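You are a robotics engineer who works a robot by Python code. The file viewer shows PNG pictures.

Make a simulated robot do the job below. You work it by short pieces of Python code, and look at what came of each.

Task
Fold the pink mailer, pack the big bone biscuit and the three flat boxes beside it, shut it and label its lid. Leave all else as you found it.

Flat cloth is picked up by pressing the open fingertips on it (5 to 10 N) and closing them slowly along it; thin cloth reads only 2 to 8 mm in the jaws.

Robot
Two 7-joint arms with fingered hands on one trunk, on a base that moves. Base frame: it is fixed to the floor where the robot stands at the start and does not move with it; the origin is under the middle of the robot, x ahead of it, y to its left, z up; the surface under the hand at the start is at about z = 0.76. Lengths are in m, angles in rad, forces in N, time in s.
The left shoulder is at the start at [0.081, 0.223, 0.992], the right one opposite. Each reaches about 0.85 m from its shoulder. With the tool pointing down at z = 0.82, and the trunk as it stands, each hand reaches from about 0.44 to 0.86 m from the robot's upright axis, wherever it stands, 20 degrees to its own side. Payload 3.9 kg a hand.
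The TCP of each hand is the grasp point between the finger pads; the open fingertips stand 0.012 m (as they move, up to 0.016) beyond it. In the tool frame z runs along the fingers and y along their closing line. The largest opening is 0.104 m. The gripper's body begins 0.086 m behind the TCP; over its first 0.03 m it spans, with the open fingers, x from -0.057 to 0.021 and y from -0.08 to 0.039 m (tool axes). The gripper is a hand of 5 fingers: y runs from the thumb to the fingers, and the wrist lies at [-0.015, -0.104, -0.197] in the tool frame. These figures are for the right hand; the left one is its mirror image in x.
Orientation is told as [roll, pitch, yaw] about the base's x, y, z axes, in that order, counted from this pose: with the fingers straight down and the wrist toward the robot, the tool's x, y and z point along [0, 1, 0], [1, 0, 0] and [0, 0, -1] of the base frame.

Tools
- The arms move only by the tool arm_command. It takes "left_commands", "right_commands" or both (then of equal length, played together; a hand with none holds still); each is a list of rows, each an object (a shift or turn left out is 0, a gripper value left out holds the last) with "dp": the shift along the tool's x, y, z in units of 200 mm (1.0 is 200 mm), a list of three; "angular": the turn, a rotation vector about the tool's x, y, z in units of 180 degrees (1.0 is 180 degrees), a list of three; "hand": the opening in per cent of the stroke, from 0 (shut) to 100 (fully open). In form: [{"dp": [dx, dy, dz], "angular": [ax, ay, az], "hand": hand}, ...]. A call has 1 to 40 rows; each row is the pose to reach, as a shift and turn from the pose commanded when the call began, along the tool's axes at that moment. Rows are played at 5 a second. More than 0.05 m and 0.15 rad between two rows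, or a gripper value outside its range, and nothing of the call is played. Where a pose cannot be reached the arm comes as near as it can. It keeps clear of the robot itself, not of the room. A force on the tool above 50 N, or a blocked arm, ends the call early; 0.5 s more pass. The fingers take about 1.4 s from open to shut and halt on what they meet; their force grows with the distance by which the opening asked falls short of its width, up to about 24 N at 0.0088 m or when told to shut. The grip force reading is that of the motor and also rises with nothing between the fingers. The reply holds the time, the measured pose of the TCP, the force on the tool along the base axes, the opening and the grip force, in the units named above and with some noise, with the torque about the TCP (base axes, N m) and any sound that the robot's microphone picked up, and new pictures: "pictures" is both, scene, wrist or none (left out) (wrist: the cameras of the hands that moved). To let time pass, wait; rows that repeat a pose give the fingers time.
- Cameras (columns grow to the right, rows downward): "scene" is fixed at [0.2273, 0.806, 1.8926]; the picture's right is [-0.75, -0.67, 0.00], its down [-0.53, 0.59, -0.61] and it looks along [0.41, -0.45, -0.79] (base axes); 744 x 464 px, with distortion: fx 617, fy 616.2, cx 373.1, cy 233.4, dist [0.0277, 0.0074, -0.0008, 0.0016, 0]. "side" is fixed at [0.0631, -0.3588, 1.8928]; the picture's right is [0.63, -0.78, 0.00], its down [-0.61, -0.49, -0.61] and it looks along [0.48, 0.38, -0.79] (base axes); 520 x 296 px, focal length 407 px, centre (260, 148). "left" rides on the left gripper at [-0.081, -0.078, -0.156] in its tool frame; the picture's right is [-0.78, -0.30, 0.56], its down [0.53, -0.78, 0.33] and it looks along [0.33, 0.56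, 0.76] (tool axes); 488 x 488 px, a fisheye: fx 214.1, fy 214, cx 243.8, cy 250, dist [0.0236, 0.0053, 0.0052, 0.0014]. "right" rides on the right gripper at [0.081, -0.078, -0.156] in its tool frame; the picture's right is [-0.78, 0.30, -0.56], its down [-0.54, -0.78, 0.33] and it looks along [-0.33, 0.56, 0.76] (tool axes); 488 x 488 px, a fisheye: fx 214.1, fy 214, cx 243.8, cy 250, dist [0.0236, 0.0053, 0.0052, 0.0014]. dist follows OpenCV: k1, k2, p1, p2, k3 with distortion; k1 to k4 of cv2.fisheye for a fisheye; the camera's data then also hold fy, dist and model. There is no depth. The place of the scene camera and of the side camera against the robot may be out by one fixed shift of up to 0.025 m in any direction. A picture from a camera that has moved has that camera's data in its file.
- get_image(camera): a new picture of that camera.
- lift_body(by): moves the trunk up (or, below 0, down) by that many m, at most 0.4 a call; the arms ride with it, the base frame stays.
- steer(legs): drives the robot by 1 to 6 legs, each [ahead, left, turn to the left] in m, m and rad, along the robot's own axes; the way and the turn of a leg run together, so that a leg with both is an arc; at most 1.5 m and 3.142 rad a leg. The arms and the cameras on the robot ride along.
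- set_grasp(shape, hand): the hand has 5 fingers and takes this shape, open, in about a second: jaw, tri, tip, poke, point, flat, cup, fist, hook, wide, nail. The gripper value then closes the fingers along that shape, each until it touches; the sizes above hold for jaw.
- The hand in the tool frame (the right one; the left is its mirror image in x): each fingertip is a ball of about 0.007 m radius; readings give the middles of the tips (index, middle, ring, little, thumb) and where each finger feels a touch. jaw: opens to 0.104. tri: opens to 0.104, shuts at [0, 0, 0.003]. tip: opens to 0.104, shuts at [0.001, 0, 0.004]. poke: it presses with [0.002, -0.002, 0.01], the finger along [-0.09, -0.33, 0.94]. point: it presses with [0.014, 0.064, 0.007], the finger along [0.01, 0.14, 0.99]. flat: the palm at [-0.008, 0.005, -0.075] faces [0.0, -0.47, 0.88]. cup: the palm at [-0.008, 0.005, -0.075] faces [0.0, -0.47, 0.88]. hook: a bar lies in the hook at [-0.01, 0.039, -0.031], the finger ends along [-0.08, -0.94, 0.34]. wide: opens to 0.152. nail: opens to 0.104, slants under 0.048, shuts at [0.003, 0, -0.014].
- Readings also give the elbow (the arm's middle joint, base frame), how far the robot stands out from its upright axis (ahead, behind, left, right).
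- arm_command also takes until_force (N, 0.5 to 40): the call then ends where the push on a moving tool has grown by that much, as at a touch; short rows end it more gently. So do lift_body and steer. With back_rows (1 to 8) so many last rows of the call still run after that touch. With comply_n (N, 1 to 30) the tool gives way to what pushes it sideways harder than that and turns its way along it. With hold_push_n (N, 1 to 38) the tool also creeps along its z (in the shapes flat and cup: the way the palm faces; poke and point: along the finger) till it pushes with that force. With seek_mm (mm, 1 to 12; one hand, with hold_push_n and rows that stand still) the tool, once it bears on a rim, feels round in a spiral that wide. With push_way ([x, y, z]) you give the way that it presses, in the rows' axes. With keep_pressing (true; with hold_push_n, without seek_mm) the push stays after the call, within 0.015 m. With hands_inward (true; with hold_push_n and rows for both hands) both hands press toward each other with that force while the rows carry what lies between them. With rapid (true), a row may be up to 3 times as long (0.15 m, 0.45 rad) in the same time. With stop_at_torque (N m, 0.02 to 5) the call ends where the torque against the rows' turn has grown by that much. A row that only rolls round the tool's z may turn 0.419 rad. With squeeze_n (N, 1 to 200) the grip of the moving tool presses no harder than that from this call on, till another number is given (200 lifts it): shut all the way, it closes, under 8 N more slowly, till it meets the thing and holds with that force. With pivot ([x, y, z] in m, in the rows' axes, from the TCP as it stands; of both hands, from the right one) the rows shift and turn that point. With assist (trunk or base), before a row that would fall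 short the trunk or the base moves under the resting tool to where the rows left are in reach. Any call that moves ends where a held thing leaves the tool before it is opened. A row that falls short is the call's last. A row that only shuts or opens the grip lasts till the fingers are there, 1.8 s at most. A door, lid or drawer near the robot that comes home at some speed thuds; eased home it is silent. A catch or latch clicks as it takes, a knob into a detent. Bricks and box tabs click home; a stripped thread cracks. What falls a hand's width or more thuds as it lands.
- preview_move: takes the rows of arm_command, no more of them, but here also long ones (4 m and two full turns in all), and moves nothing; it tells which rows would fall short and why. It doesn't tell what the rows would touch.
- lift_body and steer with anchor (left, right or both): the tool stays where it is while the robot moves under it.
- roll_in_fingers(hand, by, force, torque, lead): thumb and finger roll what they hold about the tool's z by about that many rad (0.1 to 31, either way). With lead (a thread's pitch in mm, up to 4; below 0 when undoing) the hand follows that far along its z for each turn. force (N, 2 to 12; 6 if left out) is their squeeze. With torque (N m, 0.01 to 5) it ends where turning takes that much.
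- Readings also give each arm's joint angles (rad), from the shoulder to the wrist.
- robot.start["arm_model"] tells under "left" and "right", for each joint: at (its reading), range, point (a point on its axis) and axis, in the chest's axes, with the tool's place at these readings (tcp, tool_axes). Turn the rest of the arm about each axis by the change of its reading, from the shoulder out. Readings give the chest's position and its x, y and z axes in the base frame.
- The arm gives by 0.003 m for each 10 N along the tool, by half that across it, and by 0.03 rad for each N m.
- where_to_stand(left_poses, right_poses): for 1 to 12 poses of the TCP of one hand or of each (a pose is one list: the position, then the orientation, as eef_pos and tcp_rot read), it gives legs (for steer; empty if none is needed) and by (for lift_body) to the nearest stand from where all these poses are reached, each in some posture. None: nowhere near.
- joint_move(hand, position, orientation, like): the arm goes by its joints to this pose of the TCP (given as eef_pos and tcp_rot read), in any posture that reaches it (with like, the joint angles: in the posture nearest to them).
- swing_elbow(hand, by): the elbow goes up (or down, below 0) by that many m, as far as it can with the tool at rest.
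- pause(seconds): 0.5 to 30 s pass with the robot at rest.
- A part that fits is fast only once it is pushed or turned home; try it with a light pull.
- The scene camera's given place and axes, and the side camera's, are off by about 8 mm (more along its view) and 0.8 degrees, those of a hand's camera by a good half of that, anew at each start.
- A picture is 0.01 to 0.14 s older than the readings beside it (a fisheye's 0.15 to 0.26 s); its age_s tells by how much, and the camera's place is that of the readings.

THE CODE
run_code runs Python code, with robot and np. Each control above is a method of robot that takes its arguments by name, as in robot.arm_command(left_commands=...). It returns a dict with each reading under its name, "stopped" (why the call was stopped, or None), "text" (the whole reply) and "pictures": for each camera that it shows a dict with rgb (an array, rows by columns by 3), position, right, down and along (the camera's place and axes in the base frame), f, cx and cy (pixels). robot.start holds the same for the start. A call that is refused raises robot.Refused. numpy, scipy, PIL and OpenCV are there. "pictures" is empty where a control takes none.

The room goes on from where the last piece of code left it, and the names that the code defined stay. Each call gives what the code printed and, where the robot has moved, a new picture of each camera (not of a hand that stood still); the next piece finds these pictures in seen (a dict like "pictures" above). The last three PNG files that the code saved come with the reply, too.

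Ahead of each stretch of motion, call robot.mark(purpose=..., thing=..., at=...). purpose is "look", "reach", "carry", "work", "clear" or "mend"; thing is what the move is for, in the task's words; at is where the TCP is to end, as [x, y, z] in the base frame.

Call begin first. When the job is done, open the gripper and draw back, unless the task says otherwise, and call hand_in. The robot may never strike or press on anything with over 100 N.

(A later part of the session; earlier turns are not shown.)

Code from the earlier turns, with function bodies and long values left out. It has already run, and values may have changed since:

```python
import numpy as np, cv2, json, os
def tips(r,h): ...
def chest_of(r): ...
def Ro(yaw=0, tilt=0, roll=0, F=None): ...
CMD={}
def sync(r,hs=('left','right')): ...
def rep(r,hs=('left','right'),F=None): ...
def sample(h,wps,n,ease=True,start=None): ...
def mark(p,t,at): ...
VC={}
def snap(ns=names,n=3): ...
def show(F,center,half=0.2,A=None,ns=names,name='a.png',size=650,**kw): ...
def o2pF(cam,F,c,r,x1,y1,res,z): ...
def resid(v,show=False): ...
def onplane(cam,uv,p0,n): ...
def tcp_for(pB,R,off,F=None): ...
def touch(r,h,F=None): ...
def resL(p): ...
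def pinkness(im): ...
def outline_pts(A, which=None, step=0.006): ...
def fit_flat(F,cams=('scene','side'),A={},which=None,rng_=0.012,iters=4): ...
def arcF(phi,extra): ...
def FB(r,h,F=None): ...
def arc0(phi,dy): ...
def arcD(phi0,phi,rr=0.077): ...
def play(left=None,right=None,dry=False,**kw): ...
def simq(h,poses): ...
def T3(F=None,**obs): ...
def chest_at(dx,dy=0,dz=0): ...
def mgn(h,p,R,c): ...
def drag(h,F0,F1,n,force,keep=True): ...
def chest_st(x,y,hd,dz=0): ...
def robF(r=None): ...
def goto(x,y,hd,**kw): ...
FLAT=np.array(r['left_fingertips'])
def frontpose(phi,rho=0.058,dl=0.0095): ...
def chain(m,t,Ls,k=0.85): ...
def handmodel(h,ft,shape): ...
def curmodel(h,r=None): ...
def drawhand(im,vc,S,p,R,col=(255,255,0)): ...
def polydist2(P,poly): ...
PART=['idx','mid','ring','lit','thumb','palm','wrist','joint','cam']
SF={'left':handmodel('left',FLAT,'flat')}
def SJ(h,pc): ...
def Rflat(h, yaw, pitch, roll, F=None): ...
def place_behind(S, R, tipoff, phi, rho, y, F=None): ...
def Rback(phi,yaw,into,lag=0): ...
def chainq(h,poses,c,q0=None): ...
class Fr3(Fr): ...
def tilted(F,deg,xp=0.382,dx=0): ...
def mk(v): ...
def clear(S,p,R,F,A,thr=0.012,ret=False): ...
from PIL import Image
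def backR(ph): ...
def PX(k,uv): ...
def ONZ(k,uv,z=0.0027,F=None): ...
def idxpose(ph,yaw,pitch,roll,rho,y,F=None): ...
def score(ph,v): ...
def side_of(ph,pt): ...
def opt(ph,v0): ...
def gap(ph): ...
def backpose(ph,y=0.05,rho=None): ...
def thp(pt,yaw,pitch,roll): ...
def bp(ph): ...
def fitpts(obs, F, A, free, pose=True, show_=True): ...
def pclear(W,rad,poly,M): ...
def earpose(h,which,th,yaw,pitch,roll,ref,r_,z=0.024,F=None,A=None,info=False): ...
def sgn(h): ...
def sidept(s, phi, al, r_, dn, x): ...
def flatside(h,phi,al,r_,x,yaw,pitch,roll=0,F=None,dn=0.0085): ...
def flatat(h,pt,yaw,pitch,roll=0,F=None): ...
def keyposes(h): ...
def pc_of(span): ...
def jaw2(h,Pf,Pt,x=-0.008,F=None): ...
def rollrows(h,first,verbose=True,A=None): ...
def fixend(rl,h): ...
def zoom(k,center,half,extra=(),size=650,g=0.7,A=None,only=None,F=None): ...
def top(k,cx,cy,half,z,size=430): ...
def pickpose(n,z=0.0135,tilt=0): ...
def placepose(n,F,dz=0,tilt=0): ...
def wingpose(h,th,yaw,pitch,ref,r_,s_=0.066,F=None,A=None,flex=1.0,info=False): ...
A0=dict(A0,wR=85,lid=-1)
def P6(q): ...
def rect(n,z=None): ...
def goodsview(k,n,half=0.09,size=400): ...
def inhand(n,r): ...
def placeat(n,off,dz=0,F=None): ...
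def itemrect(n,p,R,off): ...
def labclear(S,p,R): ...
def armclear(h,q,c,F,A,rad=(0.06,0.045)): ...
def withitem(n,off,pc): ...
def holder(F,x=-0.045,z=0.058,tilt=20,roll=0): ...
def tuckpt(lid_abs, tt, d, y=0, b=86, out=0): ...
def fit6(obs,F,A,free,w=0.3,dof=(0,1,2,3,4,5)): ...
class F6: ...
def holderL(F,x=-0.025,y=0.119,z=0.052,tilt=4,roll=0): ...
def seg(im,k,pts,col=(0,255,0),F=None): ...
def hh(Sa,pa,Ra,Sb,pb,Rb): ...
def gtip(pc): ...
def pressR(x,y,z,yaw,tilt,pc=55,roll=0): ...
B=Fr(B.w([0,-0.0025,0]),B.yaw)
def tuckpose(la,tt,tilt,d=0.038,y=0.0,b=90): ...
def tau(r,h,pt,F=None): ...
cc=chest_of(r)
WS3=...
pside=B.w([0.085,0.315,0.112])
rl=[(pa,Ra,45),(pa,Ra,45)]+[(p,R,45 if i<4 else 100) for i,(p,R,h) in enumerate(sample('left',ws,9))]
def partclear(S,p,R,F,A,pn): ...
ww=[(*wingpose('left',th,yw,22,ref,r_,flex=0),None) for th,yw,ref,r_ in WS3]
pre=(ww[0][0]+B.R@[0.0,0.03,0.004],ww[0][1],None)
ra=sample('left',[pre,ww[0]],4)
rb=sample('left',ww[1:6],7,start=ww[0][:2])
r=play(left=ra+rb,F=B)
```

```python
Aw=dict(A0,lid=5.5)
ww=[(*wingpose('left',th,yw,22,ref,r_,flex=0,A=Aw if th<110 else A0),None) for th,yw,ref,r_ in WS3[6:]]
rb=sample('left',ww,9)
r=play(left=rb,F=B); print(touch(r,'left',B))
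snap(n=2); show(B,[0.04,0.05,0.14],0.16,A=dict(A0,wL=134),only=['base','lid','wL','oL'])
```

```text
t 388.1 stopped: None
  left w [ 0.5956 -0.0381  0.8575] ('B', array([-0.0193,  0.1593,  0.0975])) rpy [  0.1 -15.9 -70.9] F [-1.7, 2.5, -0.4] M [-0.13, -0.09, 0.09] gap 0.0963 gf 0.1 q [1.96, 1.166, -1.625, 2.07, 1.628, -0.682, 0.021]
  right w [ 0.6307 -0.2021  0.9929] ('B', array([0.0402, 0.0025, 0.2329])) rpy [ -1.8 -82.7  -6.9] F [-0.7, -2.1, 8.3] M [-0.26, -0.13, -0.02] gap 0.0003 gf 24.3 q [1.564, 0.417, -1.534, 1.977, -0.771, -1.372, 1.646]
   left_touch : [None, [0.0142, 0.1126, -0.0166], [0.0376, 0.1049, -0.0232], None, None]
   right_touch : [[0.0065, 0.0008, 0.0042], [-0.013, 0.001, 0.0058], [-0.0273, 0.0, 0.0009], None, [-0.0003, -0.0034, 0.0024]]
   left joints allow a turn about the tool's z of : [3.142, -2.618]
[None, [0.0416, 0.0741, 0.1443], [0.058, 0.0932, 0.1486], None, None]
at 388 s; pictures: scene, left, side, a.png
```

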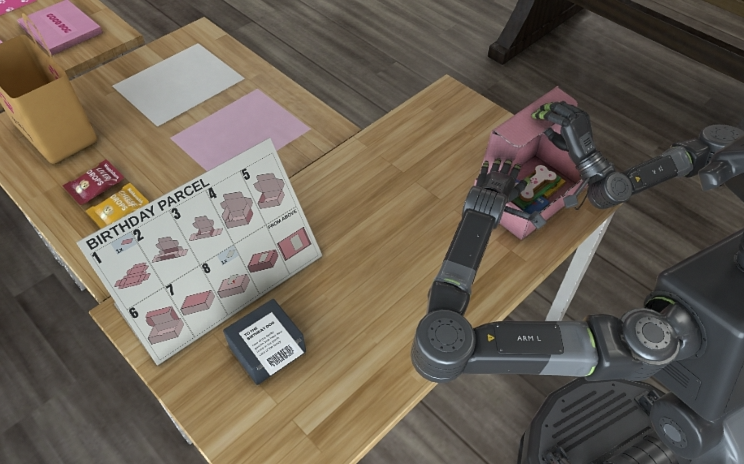

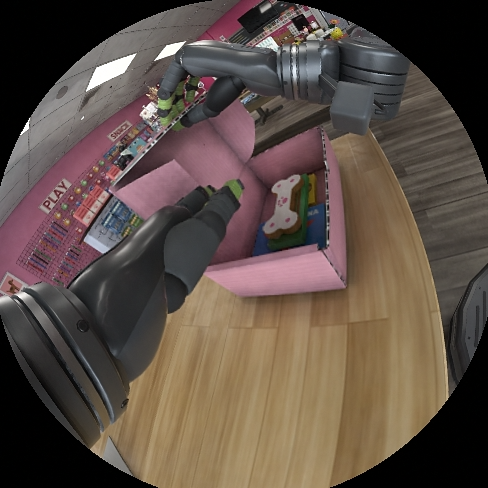

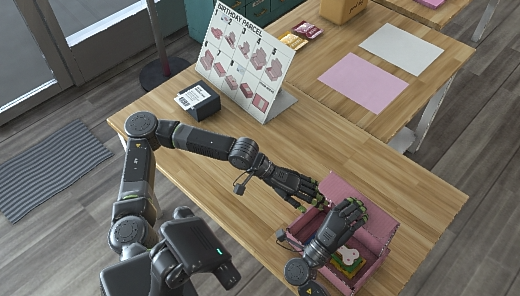

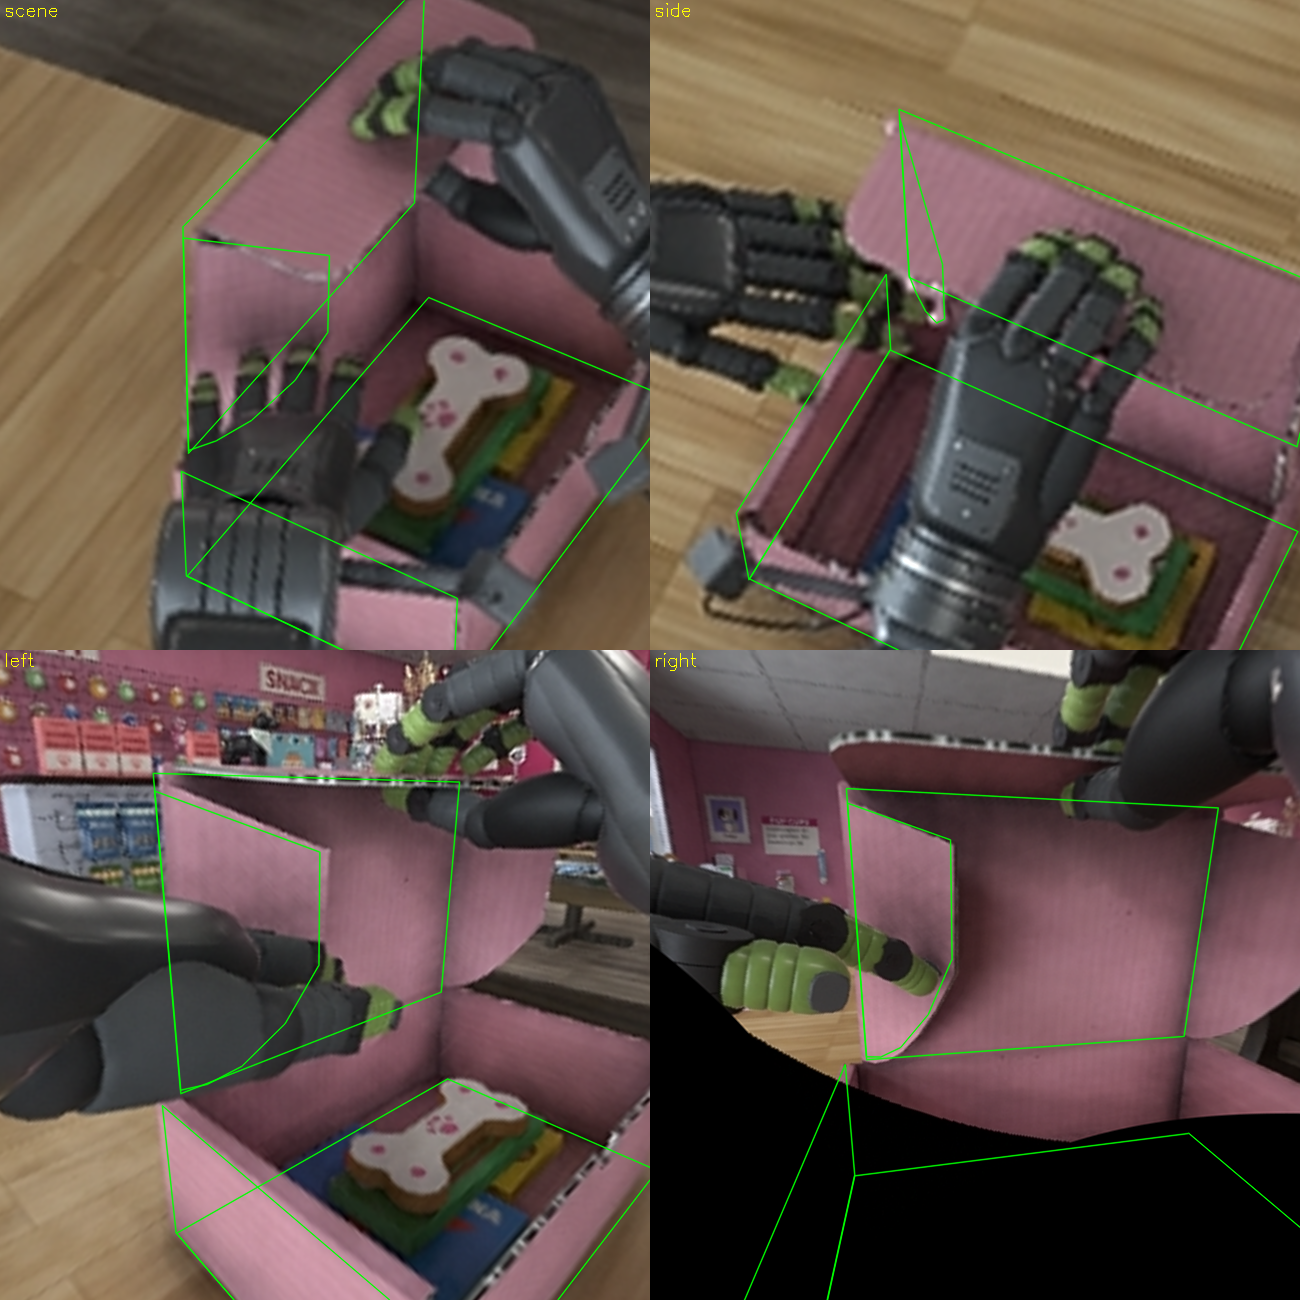

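```python
def SJf(h,pc): return SJ(h,pc)
Ac=lambda la,tt: dict(A0,b=86,lid=la-86,t=tt,wL=88,wR=85)
res_=[]
for yaw in (-75,-85,-95,-105):
  for pitch in (25,35,45,55):
    for roll in (0,25,50,75):
      for ref in (0,1):
        R=Rflat('left',yaw,pitch,roll,B); off=FLAT[ref]
        p=tcp_for(np.array([0.094,0.035,0.062]),R,off,B)
        S=SF['left']; o=clear(S,p,R,B,Ac(125,95),ret=True)
        if o['b'][0]<-0.003: continue
        tipsS=np.linalg.norm(S[:,:3]-off,axis=1)>0.03
        o2=clear(S[tipsS],p,R,B,Ac(125,95),ret=True); m=min(v[0] for v in o2.values()); k=min(o2,key=lambda k:o2[k][0])
        o3=clear(S,p,R,B,Ac(90,92),ret=True); m3=min(v[0] for kk,v in o3.items() if kk!='b')
        res_.append((m,m3,yaw,pitch,roll,ref,k,o2[k][1],p,R))
res_.sort(key=lambda x:-x[0])
for x in res_[:22]: print('%.3f %.3f'%x[:2],x[2:8],mgn('left',x[8],x[9],cc))
Image.fromarray(np.hstack([zoom('left',[-0.02,0.02,0.015],0.09,extra=[[x,y,0.015] for x in (-0.07,-0.06,-0.05) for y in (0,0.07)]),zoom('scene',[-0.02,0.02,0.015],0.09,extra=[[x,y,0.015] for x in (-0.07,-0.06,-0.05) for y in (0,0.07)])])).save('a.png')
```

```text
0.007 -0.008 (-105, 35, 75, 0, 'b', 'idx') 0.23/0.94
0.007 -0.010 (-105, 45, 75, 0, 'b', 'idx') 0.24/0.97
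0.007 -0.012 (-105, 55, 75, 0, 'b', 'idx') 0.24/1.00
0.003 -0.015 (-95, 55, 75, 0, 'b', 'idx') 0.37/0.98
0.003 -0.006 (-105, 25, 75, 0, 'table', 'lit') 0.19/0.92
0.003 -0.011 (-95, 25, 75, 0, 'lid', 'thumb') 0.41/0.88
0.003 -0.011 (-95, 35, 75, 0, 'b', 'idx') 0.41/0.91
0.003 -0.014 (-95, 45, 75, 0, 'b', 'idx') 0.40/0.94
0.002 -0.011 (-105, 25, 75, 1, 'lid', 'idx') 0.21/0.92
0.002 -0.012 (-105, 35, 75, 1, 'lid', 'idx') 0.24/0.95
0.001 -0.015 (-95, 35, 75, 1, 'lid', 'idx') 0.41/0.92
0.001 -0.015 (-85, 55, 75, 0, 'b', 'idx') 0.46/0.96
0.000 -0.011 (-95, 25, 75, 1, 'lid', 'idx') 0.42/0.88
-0.001 -0.016 (-85, 45, 75, 1, 'b', 'mid') 0.51/0.93
-0.001 -0.014 (-85, 45, 75, 0, 'b', 'idx') 0.52/0.92
-0.001 -0.011 (-105, 45, 50, 0, 'lid', 'thumb') 0.26/0.98
-0.001 -0.011 (-105, 55, 50, 0, 'lid', 'thumb') 0.26/1.00
-0.002 -0.016 (-85, 35, 75, 1, 'b', 'mid') 0.55/0.89
-0.002 -0.011 (-105, 35, 50, 0, 'lid', 'thumb') 0.25/0.95
-0.004 -0.015 (-95, 55, 50, 0, 'lid', 'thumb') 0.37/0.99
-0.004 -0.015 (-85, 35, 75, 0, 'wL', 'thumb') 0.56/0.88
-0.004 -0.010 (-105, 25, 50, 0, 'lid', 'thumb') 0.21/0.93
at 388 s; pictures: a.png
```

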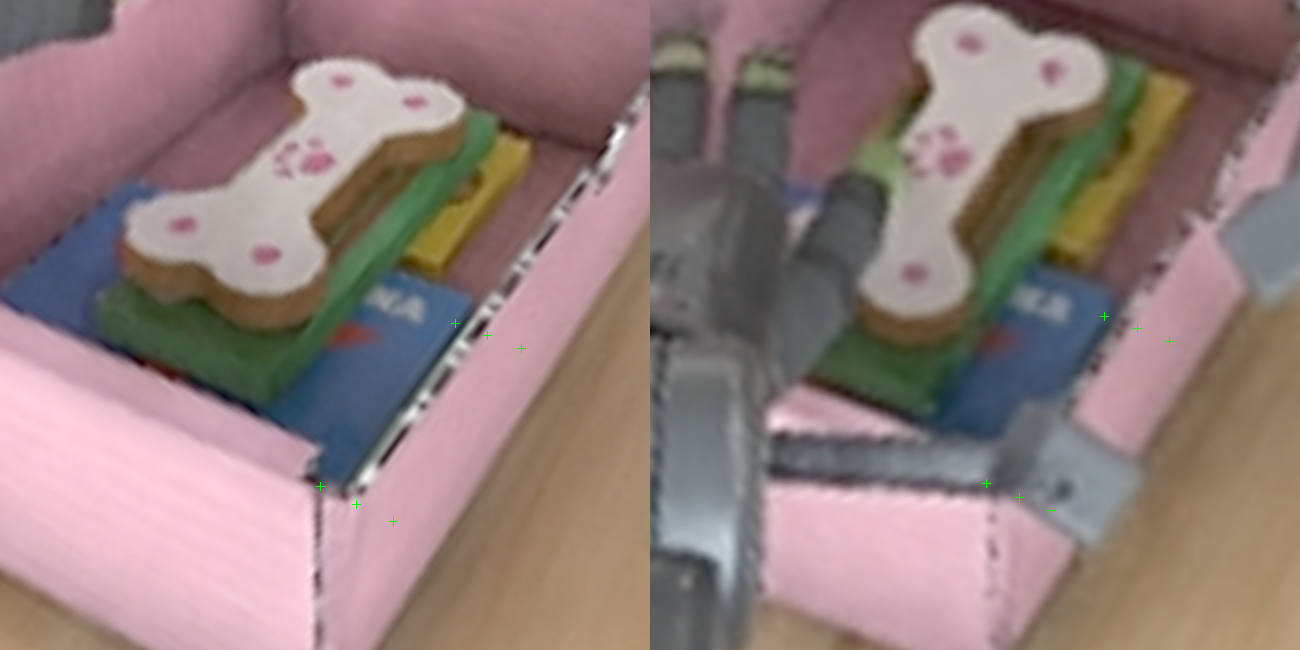

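```python
S=SF['left']
for yaw,pitch,yy in ((-88,22,0.04),(-85,28,0.04),(-90,30,0.03),(-82,25,0.045),(-90,18,0.03)):
    R=Rflat('left',yaw,pitch,0,B); p=tcp_for(np.array([0.095,yy,0.064]),R,FLAT[4],B)
    far=np.linalg.norm(S[:,:3]-FLAT[4],axis=1)>0.02
    print(yaw,pitch,B.l(p).round(3),clear(S,p,R,B,Ac(90,92),0.03),'| far',clear(S[far],p,R,B,Ac(90,92),0.03),mgn('left',p,R,cc), B.l(FLAT@R.T+p)[:,2].round(3))
Rb=Rflat('left',-88,24,0,B); pb=tcp_for(np.array([0.098,0.035,0.064]),Rb,FLAT[4],B)
w1=wingpose('left',108,-70,22,1,0.052,flex=0); w2=wingpose('left',82,-76,22,1,0.05,flex=0)
ws=[(*w1,None),(*w2,None),(B.w([0.04,0.245,0.092]),Rflat('left',-84,23,0,B),None),(B.w([0.125,0.238,0.07]),Rb,None),(B.w([0.152,0.17,0.02]),Rb,None),(pb+B.R@[0.012,0.02,0],Rb,None),(pb,Rb,None)]
print(B.l(pb))
rl=sample('left',ws,16)
for p,R,h in rl: print(B.l(p).round(3),clear(S,p,R,B,dict(A0,wL=88),0.02))
d=play(left=rl,dry=True)
```

```text
-88 22 [0.135 0.083 0.004] b:thumb+2 lid:thumb+8 beL:thumb+18 wL:thumb+15 oL:thumb+23 iL:thumb+24 | far b:thumb+5 lid:thumb+8 beL:thumb+18 wL:thumb+15 oL:thumb+23 iL:thumb+24 0.71/0.88 [0.054 0.052 0.053 0.059 0.064]
-85 28 [0.132 0.091 0.009] b:thumb+2 lid:thumb+5 beL:thumb+16 wL:thumb+12 oL:thumb+21 iL:thumb+21 | far b:thumb+4 lid:thumb+5 beL:thumb+16 wL:thumb+12 oL:thumb+21 iL:thumb+21 0.72/0.89 [0.049 0.046 0.048 0.057 0.064]
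-90 30 [0.136 0.079 0.01 ] b:thumb+2 lid:thumb+7 beL:thumb+27 wL:thumb+22 | far b:thumb+6 lid:thumb+7 beL:thumb+27 wL:thumb+22 0.65/0.91 [0.048 0.044 0.047 0.056 0.064]
-82 25 [0.13  0.095 0.006] b:thumb+2 lid:thumb+5 beL:thumb+10 wL:thumb+7 oL:thumb+15 iL:thumb+16 | far b:thumb+3 lid:thumb+5 beL:thumb+10 wL:thumb+7 oL:thumb+15 iL:thumb+16 0.77/0.88 [0.052 0.049 0.051 0.058 0.064]
-90 18 [0.136 0.067 0.001] b:thumb+2 lid:thumb+9 beL:thumb+24 wL:thumb+21 oL:thumb+30 iL:thumb+30 | far b:thumb+6 lid:thumb+9 beL:thumb+24 wL:thumb+21 oL:thumb+30 iL:thumb+30 0.69/0.88 [0.057 0.055 0.056 0.06  0.064]
[0.1379 0.08   0.0054]
[-0.019  0.171  0.097] wL:mid-10
[-0.014  0.191  0.097] wL:mid-7
[-0.004  0.214  0.097] wL:mid+2
[0.015 0.233 0.096] wL:mid+18
[0.039 0.245 0.092] 
[0.067 0.247 0.087] 
[0.097 0.246 0.081] 
[0.12  0.241 0.073] 
[0.131 0.231 0.062] 
[0.141 0.211 0.045] 
[0.148 0.187 0.028] 
[0.153 0.163 0.018] 
[0.154 0.137 0.01 ] 
[0.152 0.11  0.006] 
[0.145 0.09  0.005] b:thumb+14 lid:thumb+18
[0.138 0.08  0.005] b:thumb+7 lid:thumb+11
PREVIEW 16 rows: every row is in reach
left fingertips at the last pose, as now bent (base frame): [[0.716, -0.226, 0.812], [0.736, -0.239, 0.808], [0.761, -0.234, 0.811], [0.785, -0.212, 0.818], [0.693, -0.179, 0.824]]
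at 388 s; pictures: scene, side
```

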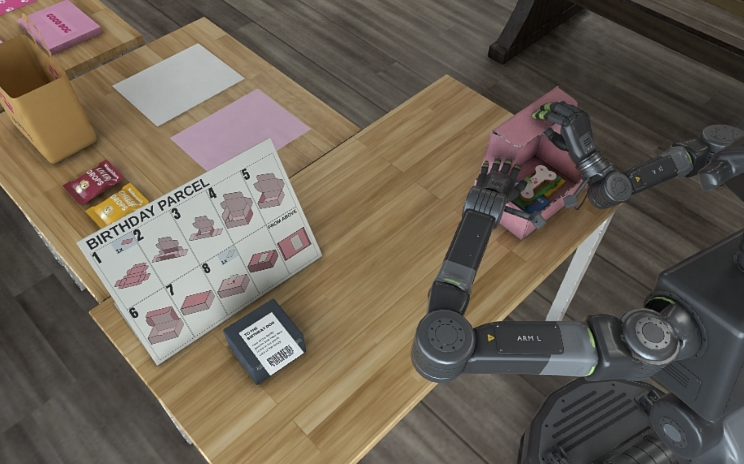

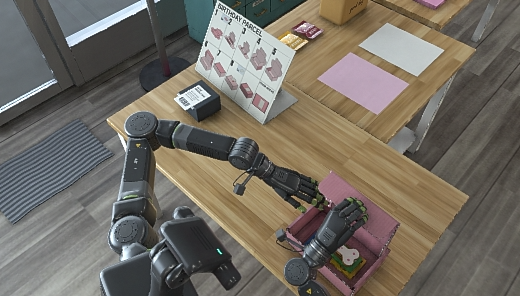

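```python
mark('clear','left wing of the pink mailer',rl[4][0])
r=play(left=rl[:5],F=B)
snap(n=3); show(B,[0.04,0.0,0.14],0.18,A=dict(A0,wL=90),only=['base','lid','wL','wR','oL','oR','b','f'])
```

```text
t 390.2 stopped: None
  left w [0.6643 0.0371 0.85  ] ('B', array([0.0372, 0.244 , 0.09  ])) rpy [  0.1 -14.6 -92.5] F [-0.3, 0.2, 0.2] M [0.02, 0.02, -0.01] gap 0.0963 gf 0.0 q [1.826, 1.126, -1.485, 1.546, 2.292, -1.086, -1.007]
  right w [ 0.6306 -0.2026  0.9927] ('B', array([0.0401, 0.002 , 0.2327])) rpy [ -1.  -82.7  -7.9] F [-1.2, -2.6, 7.6] M [-0.18, -0.14, -0.06] gap 0.0003 gf 24.1 q [1.566, 0.417, -1.532, 1.981, -0.77, -1.375, 1.644]
   right_touch : [[0.0071, 0.0012, 0.0037], [-0.0099, 0.0008, 0.0051], [-0.0251, -0.0001, 0.0012], None, [0.0009, -0.0031, 0.0019]]
   left joints allow a turn about the tool's z of : [2.094, -3.665]
at 390 s; pictures: scene, left, side, a.png
```

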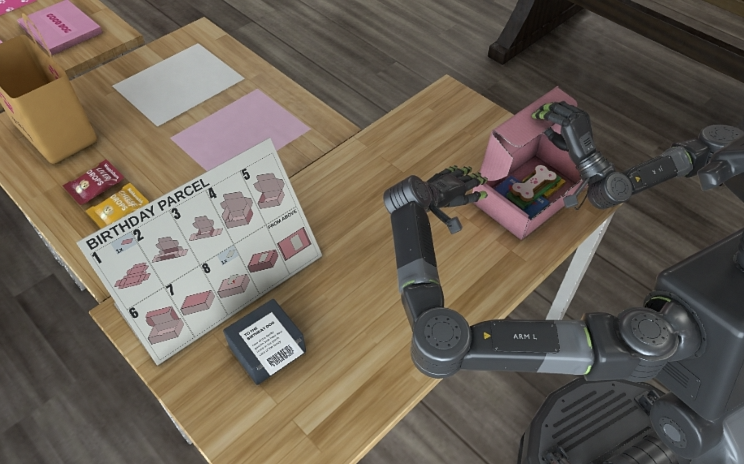

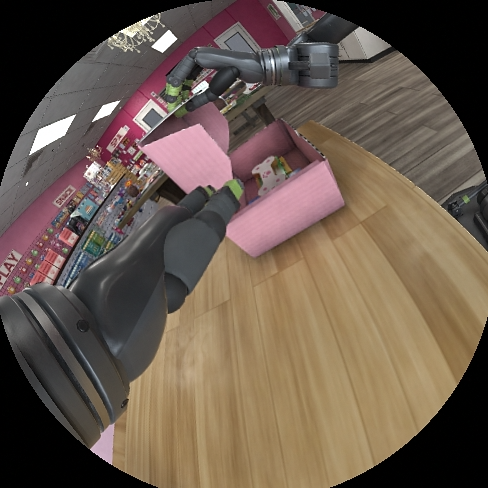

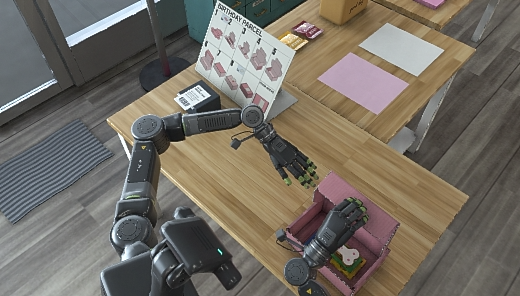

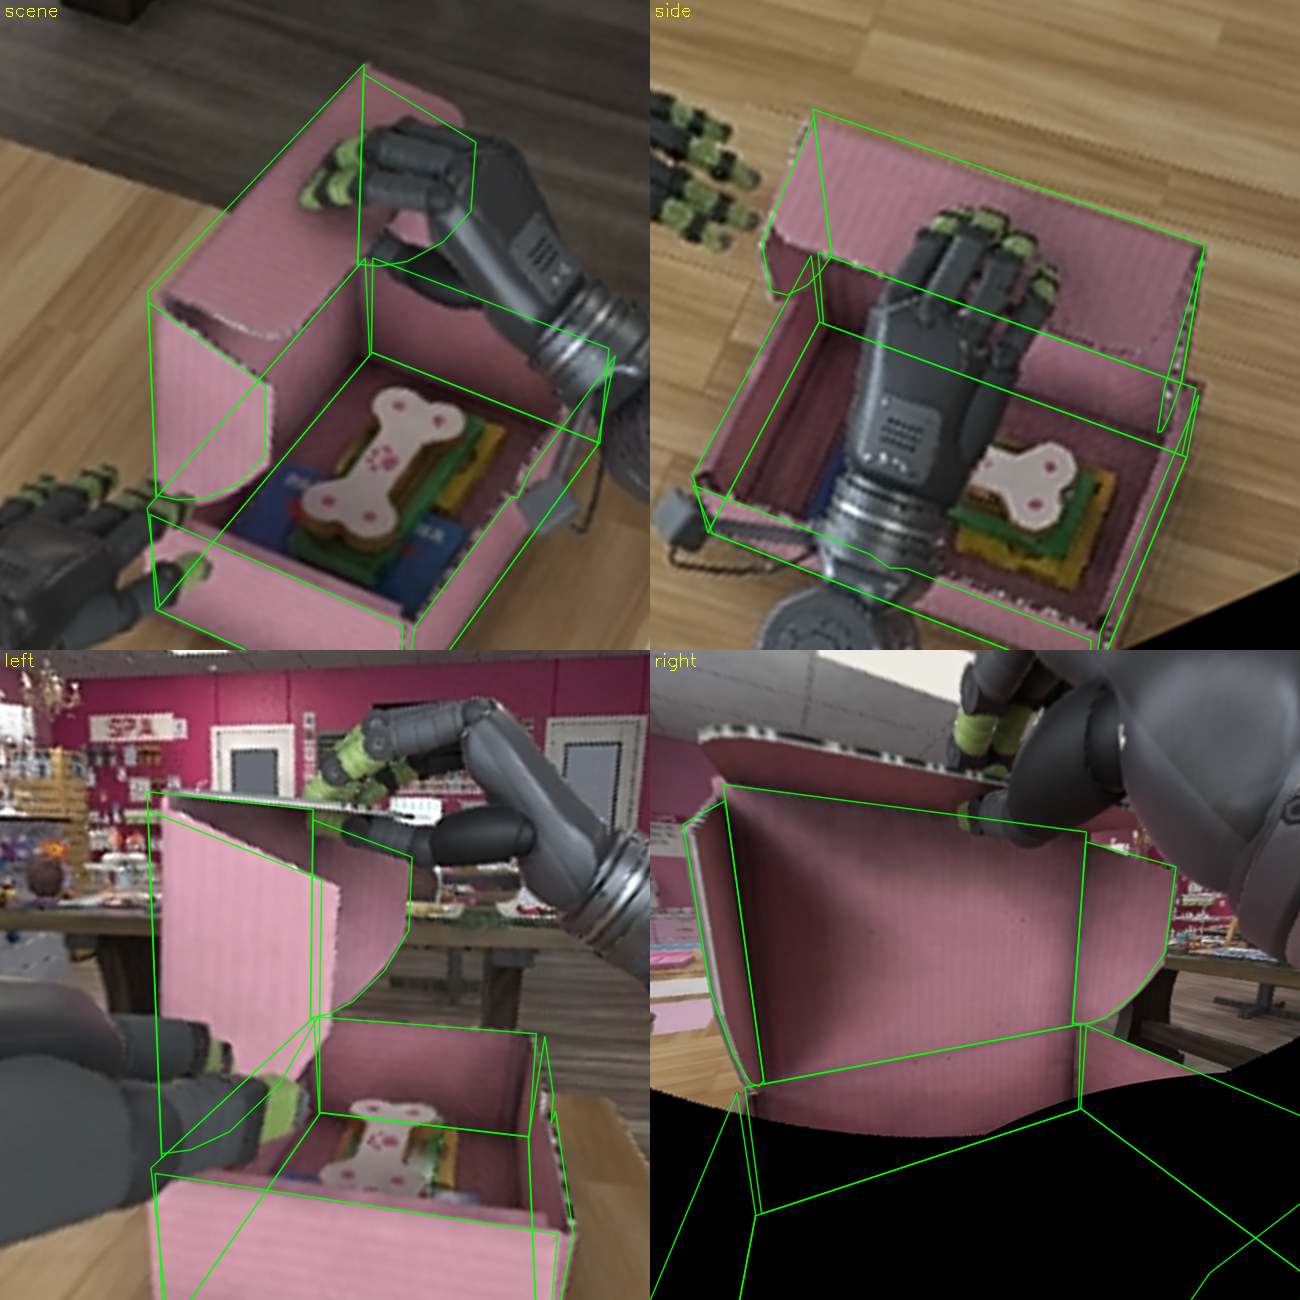

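```python
A0.update(wL=90,b=88,lid=4)
pb=tcp_for(np.array([0.094,0.03,0.064]),Rb,FLAT[4],B)
ws=[(B.w([0.125,0.238,0.07]),Rb,None),(B.w([0.152,0.17,0.02]),Rb,None),(pb+B.R@[0.013,0.02,0],Rb,None),(pb,Rb,None)]
rl=sample('left',ws,10)
print([clear(SF['left'],p,R,B,A0,0.015) for p,R,h in rl])
mark('reach','rear wall of the pink mailer',pb)
r=play(left=rl,F=B); print(B.l(tips(r,'left')).round(4)[4],touch(r,'left',B)); print(B.l(tips(r,'right')).round(4), r['right_fingertips'])
cc=chest_of(r)
def closepose(la,tt,d,tilt,pc,yaw=0,y=0.008,b=87,ref=(0.006,0.0036)):
    R=Ro(yaw,tilt,0,B); return tcp_for(tuckpt(la,tt,d,y,b,out=0.0075),R,np.array([ref[0],gtip(pc),ref[1]]),B),R
for yaw,tl in ((0,40),(0,50),(10,45),(20,50),(20,40),(0,30)):
    out=[]
    for la in (150,160,168):
        p,R=closepose(la,98,0.028,tl,70,yaw); out.append(mgn('right',p,R,cc))
    print(yaw,tl,out,B.l(p).round(3),clear(SJ('right',70),p,R,B,dict(A0,b=87,lid=168-87,t=98),0.02))
```

```text
['', '', '', '', '', '', '', '', 'b:thumb+13', 'b:thumb+4 lid:thumb+9']
t 392.9 stopped: None
  left w [ 0.7361 -0.1461  0.7669] ('B', array([0.1359, 0.0738, 0.0069])) rpy [  0.1 -13.6 -97.1] F [-0.1, 0.5, -0.4] M [-0.01, 0.02, 0.01] gap 0.0963 gf 0.0 q [1.717, 0.475, -1.532, 0.873, 2.311, -1.054, -1.203]
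  right w [ 0.6309 -0.2033  0.993 ] ('B', array([0.0405, 0.0013, 0.233 ])) rpy [ -1.  -82.6  -7.7] F [-1.6, -1.6, 9.3] M [-0.22, -0.1, -0.05] gap 0.0003 gf 24.2 q [1.564, 0.415, -1.534, 1.981, -0.771, -1.375, 1.644]
   right_touch : [[0.008, 0.0008, 0.0045], [-0.0104, 0.001, 0.0046], [-0.0262, 0.0005, 0.0002], None, [0.0013, -0.0027, 0.0011]]
   left joints allow a turn about the tool's z of : [0.349, -0.698]
[0.0954 0.0288 0.0659] None
[[ 0.0442  0.0086  0.2375]
 [ 0.0453 -0.0082  0.2377]
 [ 0.0408 -0.0259  0.2371]
 [ 0.0291 -0.0419  0.2381]
 [ 0.0423  0.0021  0.2241]] [[0.0073, 0.0049, 0.003], [-0.0095, 0.0052, 0.0041], [-0.0272, 0.004, -0.0002], [-0.0432, 0.0035, -0.012], [0.0008, -0.0086, 0.0029]]
0 40 ['0.05/0.77', '0.05/0.73', '0.07/0.72'] [-0.112  0.002  0.059] f:mid+1 lid:mid+4 t:mid-2 table:thumb+20
0 50 ['0.07/0.73', '0.08/0.72', '0.11/0.72'] [-0.107  0.002  0.053] f:mid+1 lid:mid+7 t:mid-2 table:thumb+9
10 45 ['0.01/0.79', '0.02/0.77', '0.05/0.76'] [-0.108 -0.004  0.056] f:idx+1 lid:mid+3 t:ring-5 table:thumb+14
20 50 ['0.04/0.79', '0.05/0.77', '0.08/0.76'] [-0.103 -0.008  0.053] f:idx+1 lid:ring+2 t:ring-8 table:thumb+9
20 40 ['0.02/0.83', '0.02/0.81', '0.04/0.79'] [-0.108 -0.01   0.059] f:idx+1 lid:ring-1 t:ring-9 table:thumb+20
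0 30 ['0.08/1.03', '0.07/0.95', '0.07/0.85'] [-0.116  0.002  0.066] f:mid+1 lid:mid+1 t:mid-3
at 393 s; pictures: scene, left, side
```

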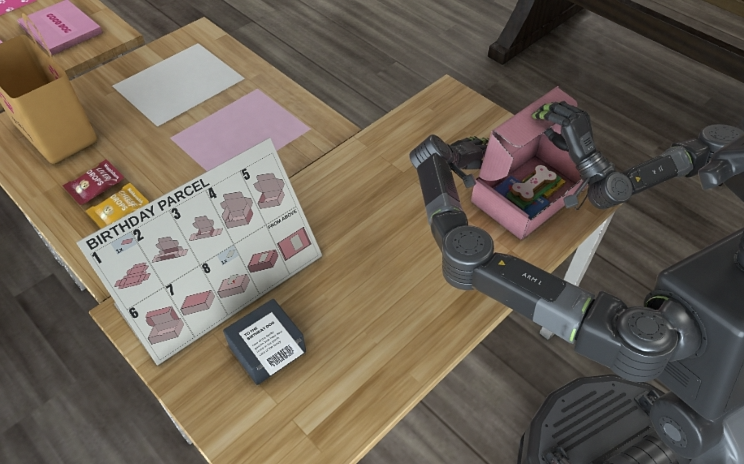

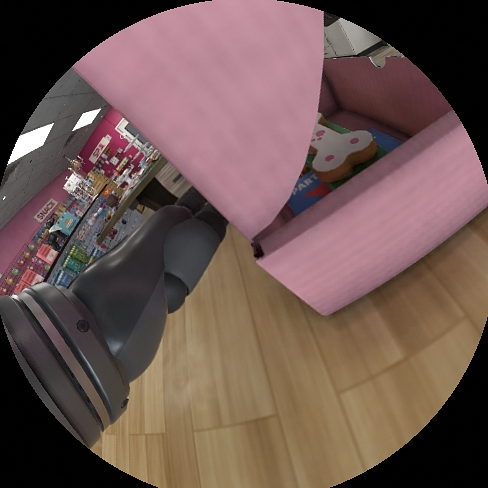

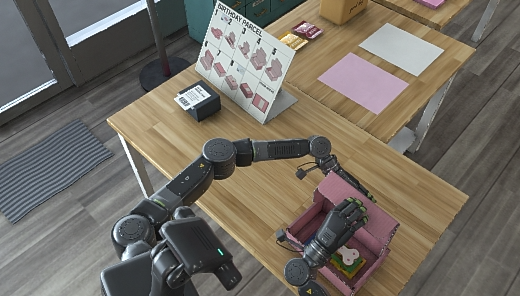

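```python
def cp(la,tt,d,tilt,pc=55,b=87,dx=0):
    p,R=closepose(la,tt,d,tilt,pc,0,0.008,b); return p+B.R@[dx,0,0],R,pc
REL=[(92,84,0.032,78,8),(91,75,0.034,72,18),(90,66,0.038,66,28),(89,57,0.044,60,38),(88,50,0.051,55,48),(88,49,0.055,51,55)]
CL=[(90,60,0.054,49),(94,75,0.052,47),(102,87,0.049,45),(112,91,0.047,43),(122,93,0.045,41),(134,96,0.043,38),(146,99,0.041,35),(153,100,0.040,34),(161,99,0.039,33)]
r1=[cp(*x) for x in REL]
r2=sample('right',[cp(*x) for x in CL[:5]],10,start=r1[-1][:2])
r3=sample('right',[cp(*x) for x in CL[5:]],10,start=r2[-1][:2])
for x in REL: p,R,h=cp(*x); print(x,B.l(p).round(3),clear(SJ('right',x[4]),p,R,B,dict(A0,b=87,lid=x[0]-87,t=x[1]),0.02), {PART[k]:int(1000*clear(SJ('right',x[4])[SJ('right',x[4])[:,4]==k],p,R,B,dict(A0,b=87,lid=x[0]-87,t=x[1]),ret=True)['t'][0]) for k in (2,3,4)})
for x in CL: p,R,h=cp(*x); print(x,B.l(p).round(3),clear(SJ('right',55),p,R,B,dict(A0,b=87,lid=x[0]-87,t=x[1]),0.02),mgn('right',p,R,cc),'tip',tuckpt(x[0],x[1],0.072,0,87).round(3))
print(B.l(CMD['right'][0]))
d=play(right=r1+r2+r3,dry=True)
```

```text
(92, 84, 0.032, 78, 8) [0.04  0.002 0.232] t:mid-2 {'ring': 0, 'lit': 0, 'thumb': 5}
(91, 75, 0.034, 72, 18) [0.04  0.002 0.234] t:mid-2 {'ring': 0, 'lit': 0, 'thumb': 16}
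(90, 66, 0.038, 66, 28) [0.039 0.002 0.237] t:mid-1 {'ring': 0, 'lit': -1, 'thumb': 27}
(89, 57, 0.044, 60, 38) [0.036 0.002 0.242] t:lit-3 {'ring': 0, 'lit': -2, 'thumb': 37}
(88, 50, 0.051, 55, 48) [0.034 0.002 0.248] t:lit-3 {'ring': 0, 'lit': -3, 'thumb': 47}
(88, 49, 0.055, 51, 55) [0.028 0.002 0.25 ] t:lit-3 {'ring': 0, 'lit': -2, 'thumb': 54}
(90, 60, 0.054, 49) [0.014 0.002 0.242] t:mid-2 0.41/0.94 tip [0.02  0.    0.269]
(94, 75, 0.052, 47) [-0.005  0.002  0.226] t:mid-2 0.35/0.95 tip [0.001 0.    0.246]
(102, 87, 0.049, 45) [-0.026  0.002  0.207] t:mid-2 0.27/0.95 tip [-0.02   0.     0.218]
(112, 91, 0.047, 43) [-0.049  0.002  0.189] t:mid-2 0.20/0.95 tip [-0.041  0.     0.194]
(122, 93, 0.045, 41) [-0.069  0.002  0.169] t:mid-2 0.14/0.96 tip [-0.057  0.     0.168]
(134, 96, 0.043, 38) [-0.087  0.002  0.143] t:mid-2 0.10/0.95 tip [-0.07   0.     0.135]
(146, 99, 0.041, 35) [-0.1    0.002  0.114] lid:mid+16 t:mid-2 0.08/0.92 tip [-0.075  0.     0.1  ]
(153, 100, 0.04, 34) [-0.104  0.002  0.096] lid:mid+12 t:mid-2 0.07/0.87 tip [-0.075  0.     0.08 ]
(161, 99, 0.039, 33) [-0.108  0.002  0.076] f:mid+7 lid:mid+8 t:mid-3 0.08/0.82 tip [-0.075  0.     0.059]
[0.0408 0.0018 0.2291]
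PREVIEW 26 rows: every row is in reach
right fingertips at the last pose, as now bent (base frame): [[0.492, -0.174, 0.835], [0.49, -0.191, 0.835], [0.485, -0.207, 0.837], [0.475, -0.222, 0.847], [0.481, -0.179, 0.828]]
at 393 s; pictures: scene, side
```

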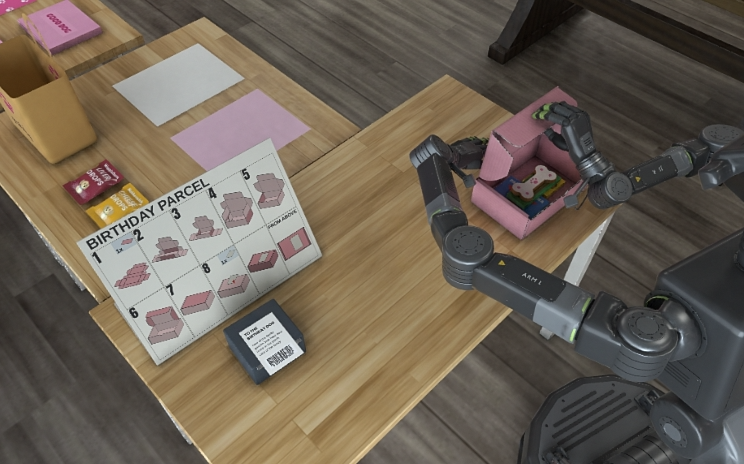

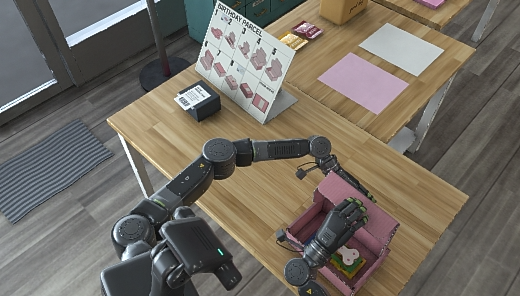

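```python
mark('work','lid of the pink mailer',r3[-1][0])
r=play(right=r1,F=B); print(B.l(tips(r,'right')).round(4),touch(r,'right',B),touch(r,'left',B))
snap(n=3); show(B,[0.04,0.0,0.17],0.18,A=dict(A0,b=87,lid=1,t=50),only=['base','lid','t','wL','wR','b','f'])
```

```text
t 394.5 stopped: None
  left w [ 0.7357 -0.1444  0.7663] ('B', array([0.1352, 0.0754, 0.0063])) rpy [  0.1 -13.6 -97.1] F [0.3, -0.1, 0.4] M [0.03, 0.0, -0.03] gap 0.0963 gf 0.0 q [1.721, 0.48, -1.532, 0.881, 2.309, -1.052, -1.199]
  right w [ 0.6204 -0.1995  1.01  ] ('B', array([0.0296, 0.0035, 0.25  ])) rpy [  0.2 -50.7  -9. ] F [0.2, 0.1, -0.6] M [-0.01, -0.02, -0.01] gap 0.047 gf 0.0 q [1.768, 0.393, -1.283, 2.066, 0.138, -1.497, 1.309]
   right joints allow a turn about the tool's z of : [0.698, -4.363]
[[ 0.055   0.0085  0.2737]
 [ 0.0538 -0.008   0.2734]
 [ 0.0498 -0.0243  0.2749]
 [ 0.0422 -0.0399  0.282 ]
 [ 0.0101  0.0035  0.2215]] None None
at 395 s; pictures: scene, right, side, a.png
```

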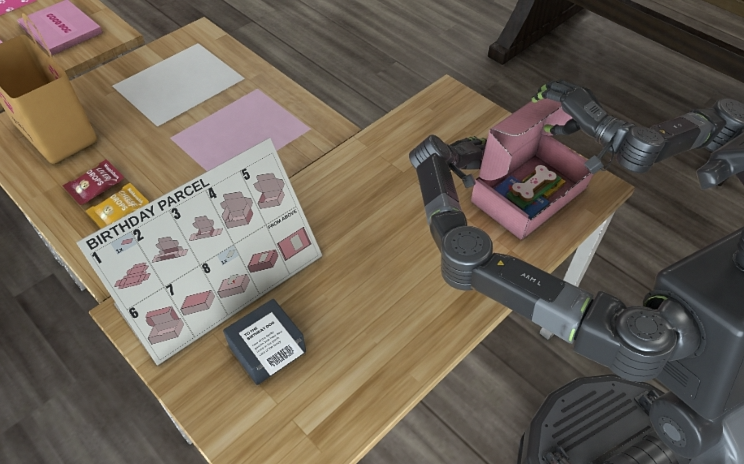

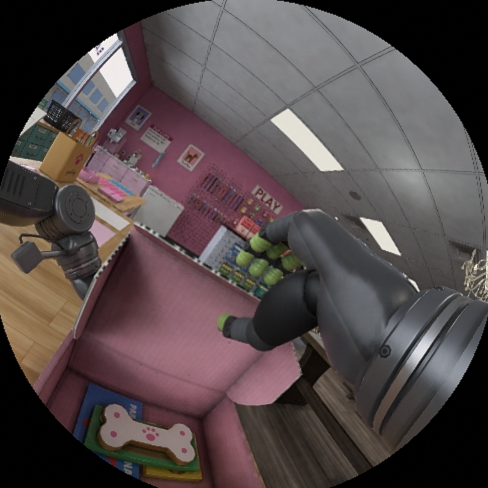

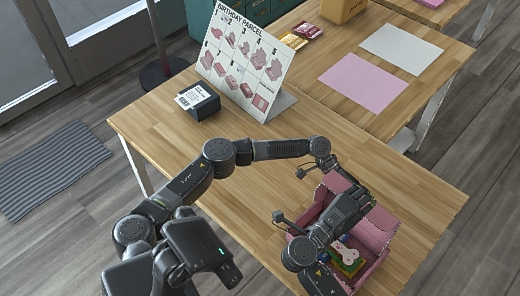

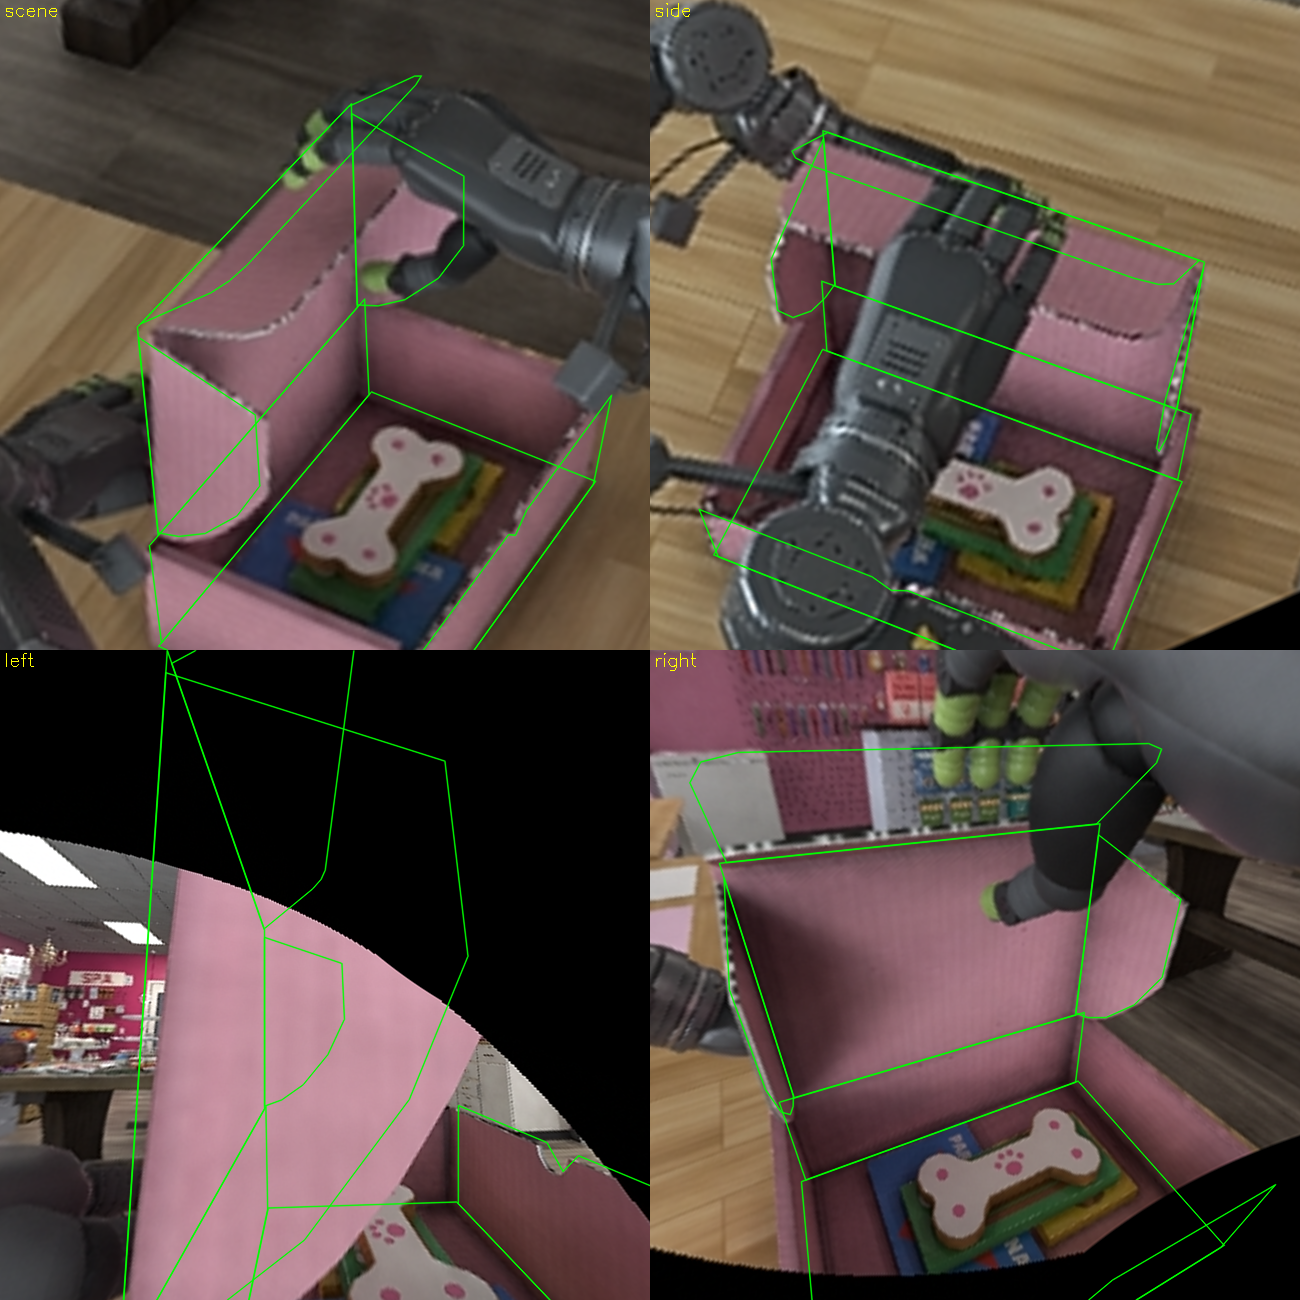

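```python
VW=dict(VC)
ob=[(VW,*o) for o in [('scene','lid',(0.31,0.111),(150,331)),('scene','t',(0.382,0.088),(292,318)),('scene','t',(0.368,0.106),(247,335)),('scene','wL',(0.279,0.181),(266,420)),('scene','base',(0.0785,0.123),(158,645)),
('side','lid',(0.31,0.111),(819,137)),('side','lid',(0.31,-0.111),(1204,268)),('side','t',(0.382,0.088),(800,230)),('side','t',(0.382,-0.088),(1130,338)),('side','b',(0.157,-0.12),(1198,410)),
('right','lid',(0.31,0.111),(717,866)),('right','wR',(0.279,-0.181),(1186,903)),('right','wR',(0.228,-0.181),(1167,978)),('right','base',(0.0785,-0.115),(1076,1079)),('right','b',(0.157,-0.115),(1078,1014)),('right','t',(0.382,0.088),(690,858)),
('left','f',(-0.156,-0.12),(458,1108)),('left','f',(-0.145,0),(552,1172))]]
o6,R6,A1=fit6(ob,B,dict(A0,t=75),['b','f','lid','t','wL','wR'],dof=(0,1,5))
show(F6(o6,R6),[0.04,0.0,0.17],0.18,A=A1,only=['base','lid','t','wL','wR','b','f','iL'])
```

```text
o [ 0.5927 -0.2012  0.76  ] rpy [ 0.   0.  -7.8] {'b': 88.3, 'f': 82.0, 'lid': 1.9, 't': 73.4, 'wL': 89.5, 'wR': 83.2}
 res [[0, -1], [-3, 0], [0, 1], [0, 0], [0, -1], [0, 2], [0, 0], [1, 0], [-5, 0], [-2, 1], [2, 0], [1, 0], [-1, 1], [-7, 1], [0, -2], [25, -2], [-1, -3], [4, -1]]
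at 395 s; pictures: a.png
```

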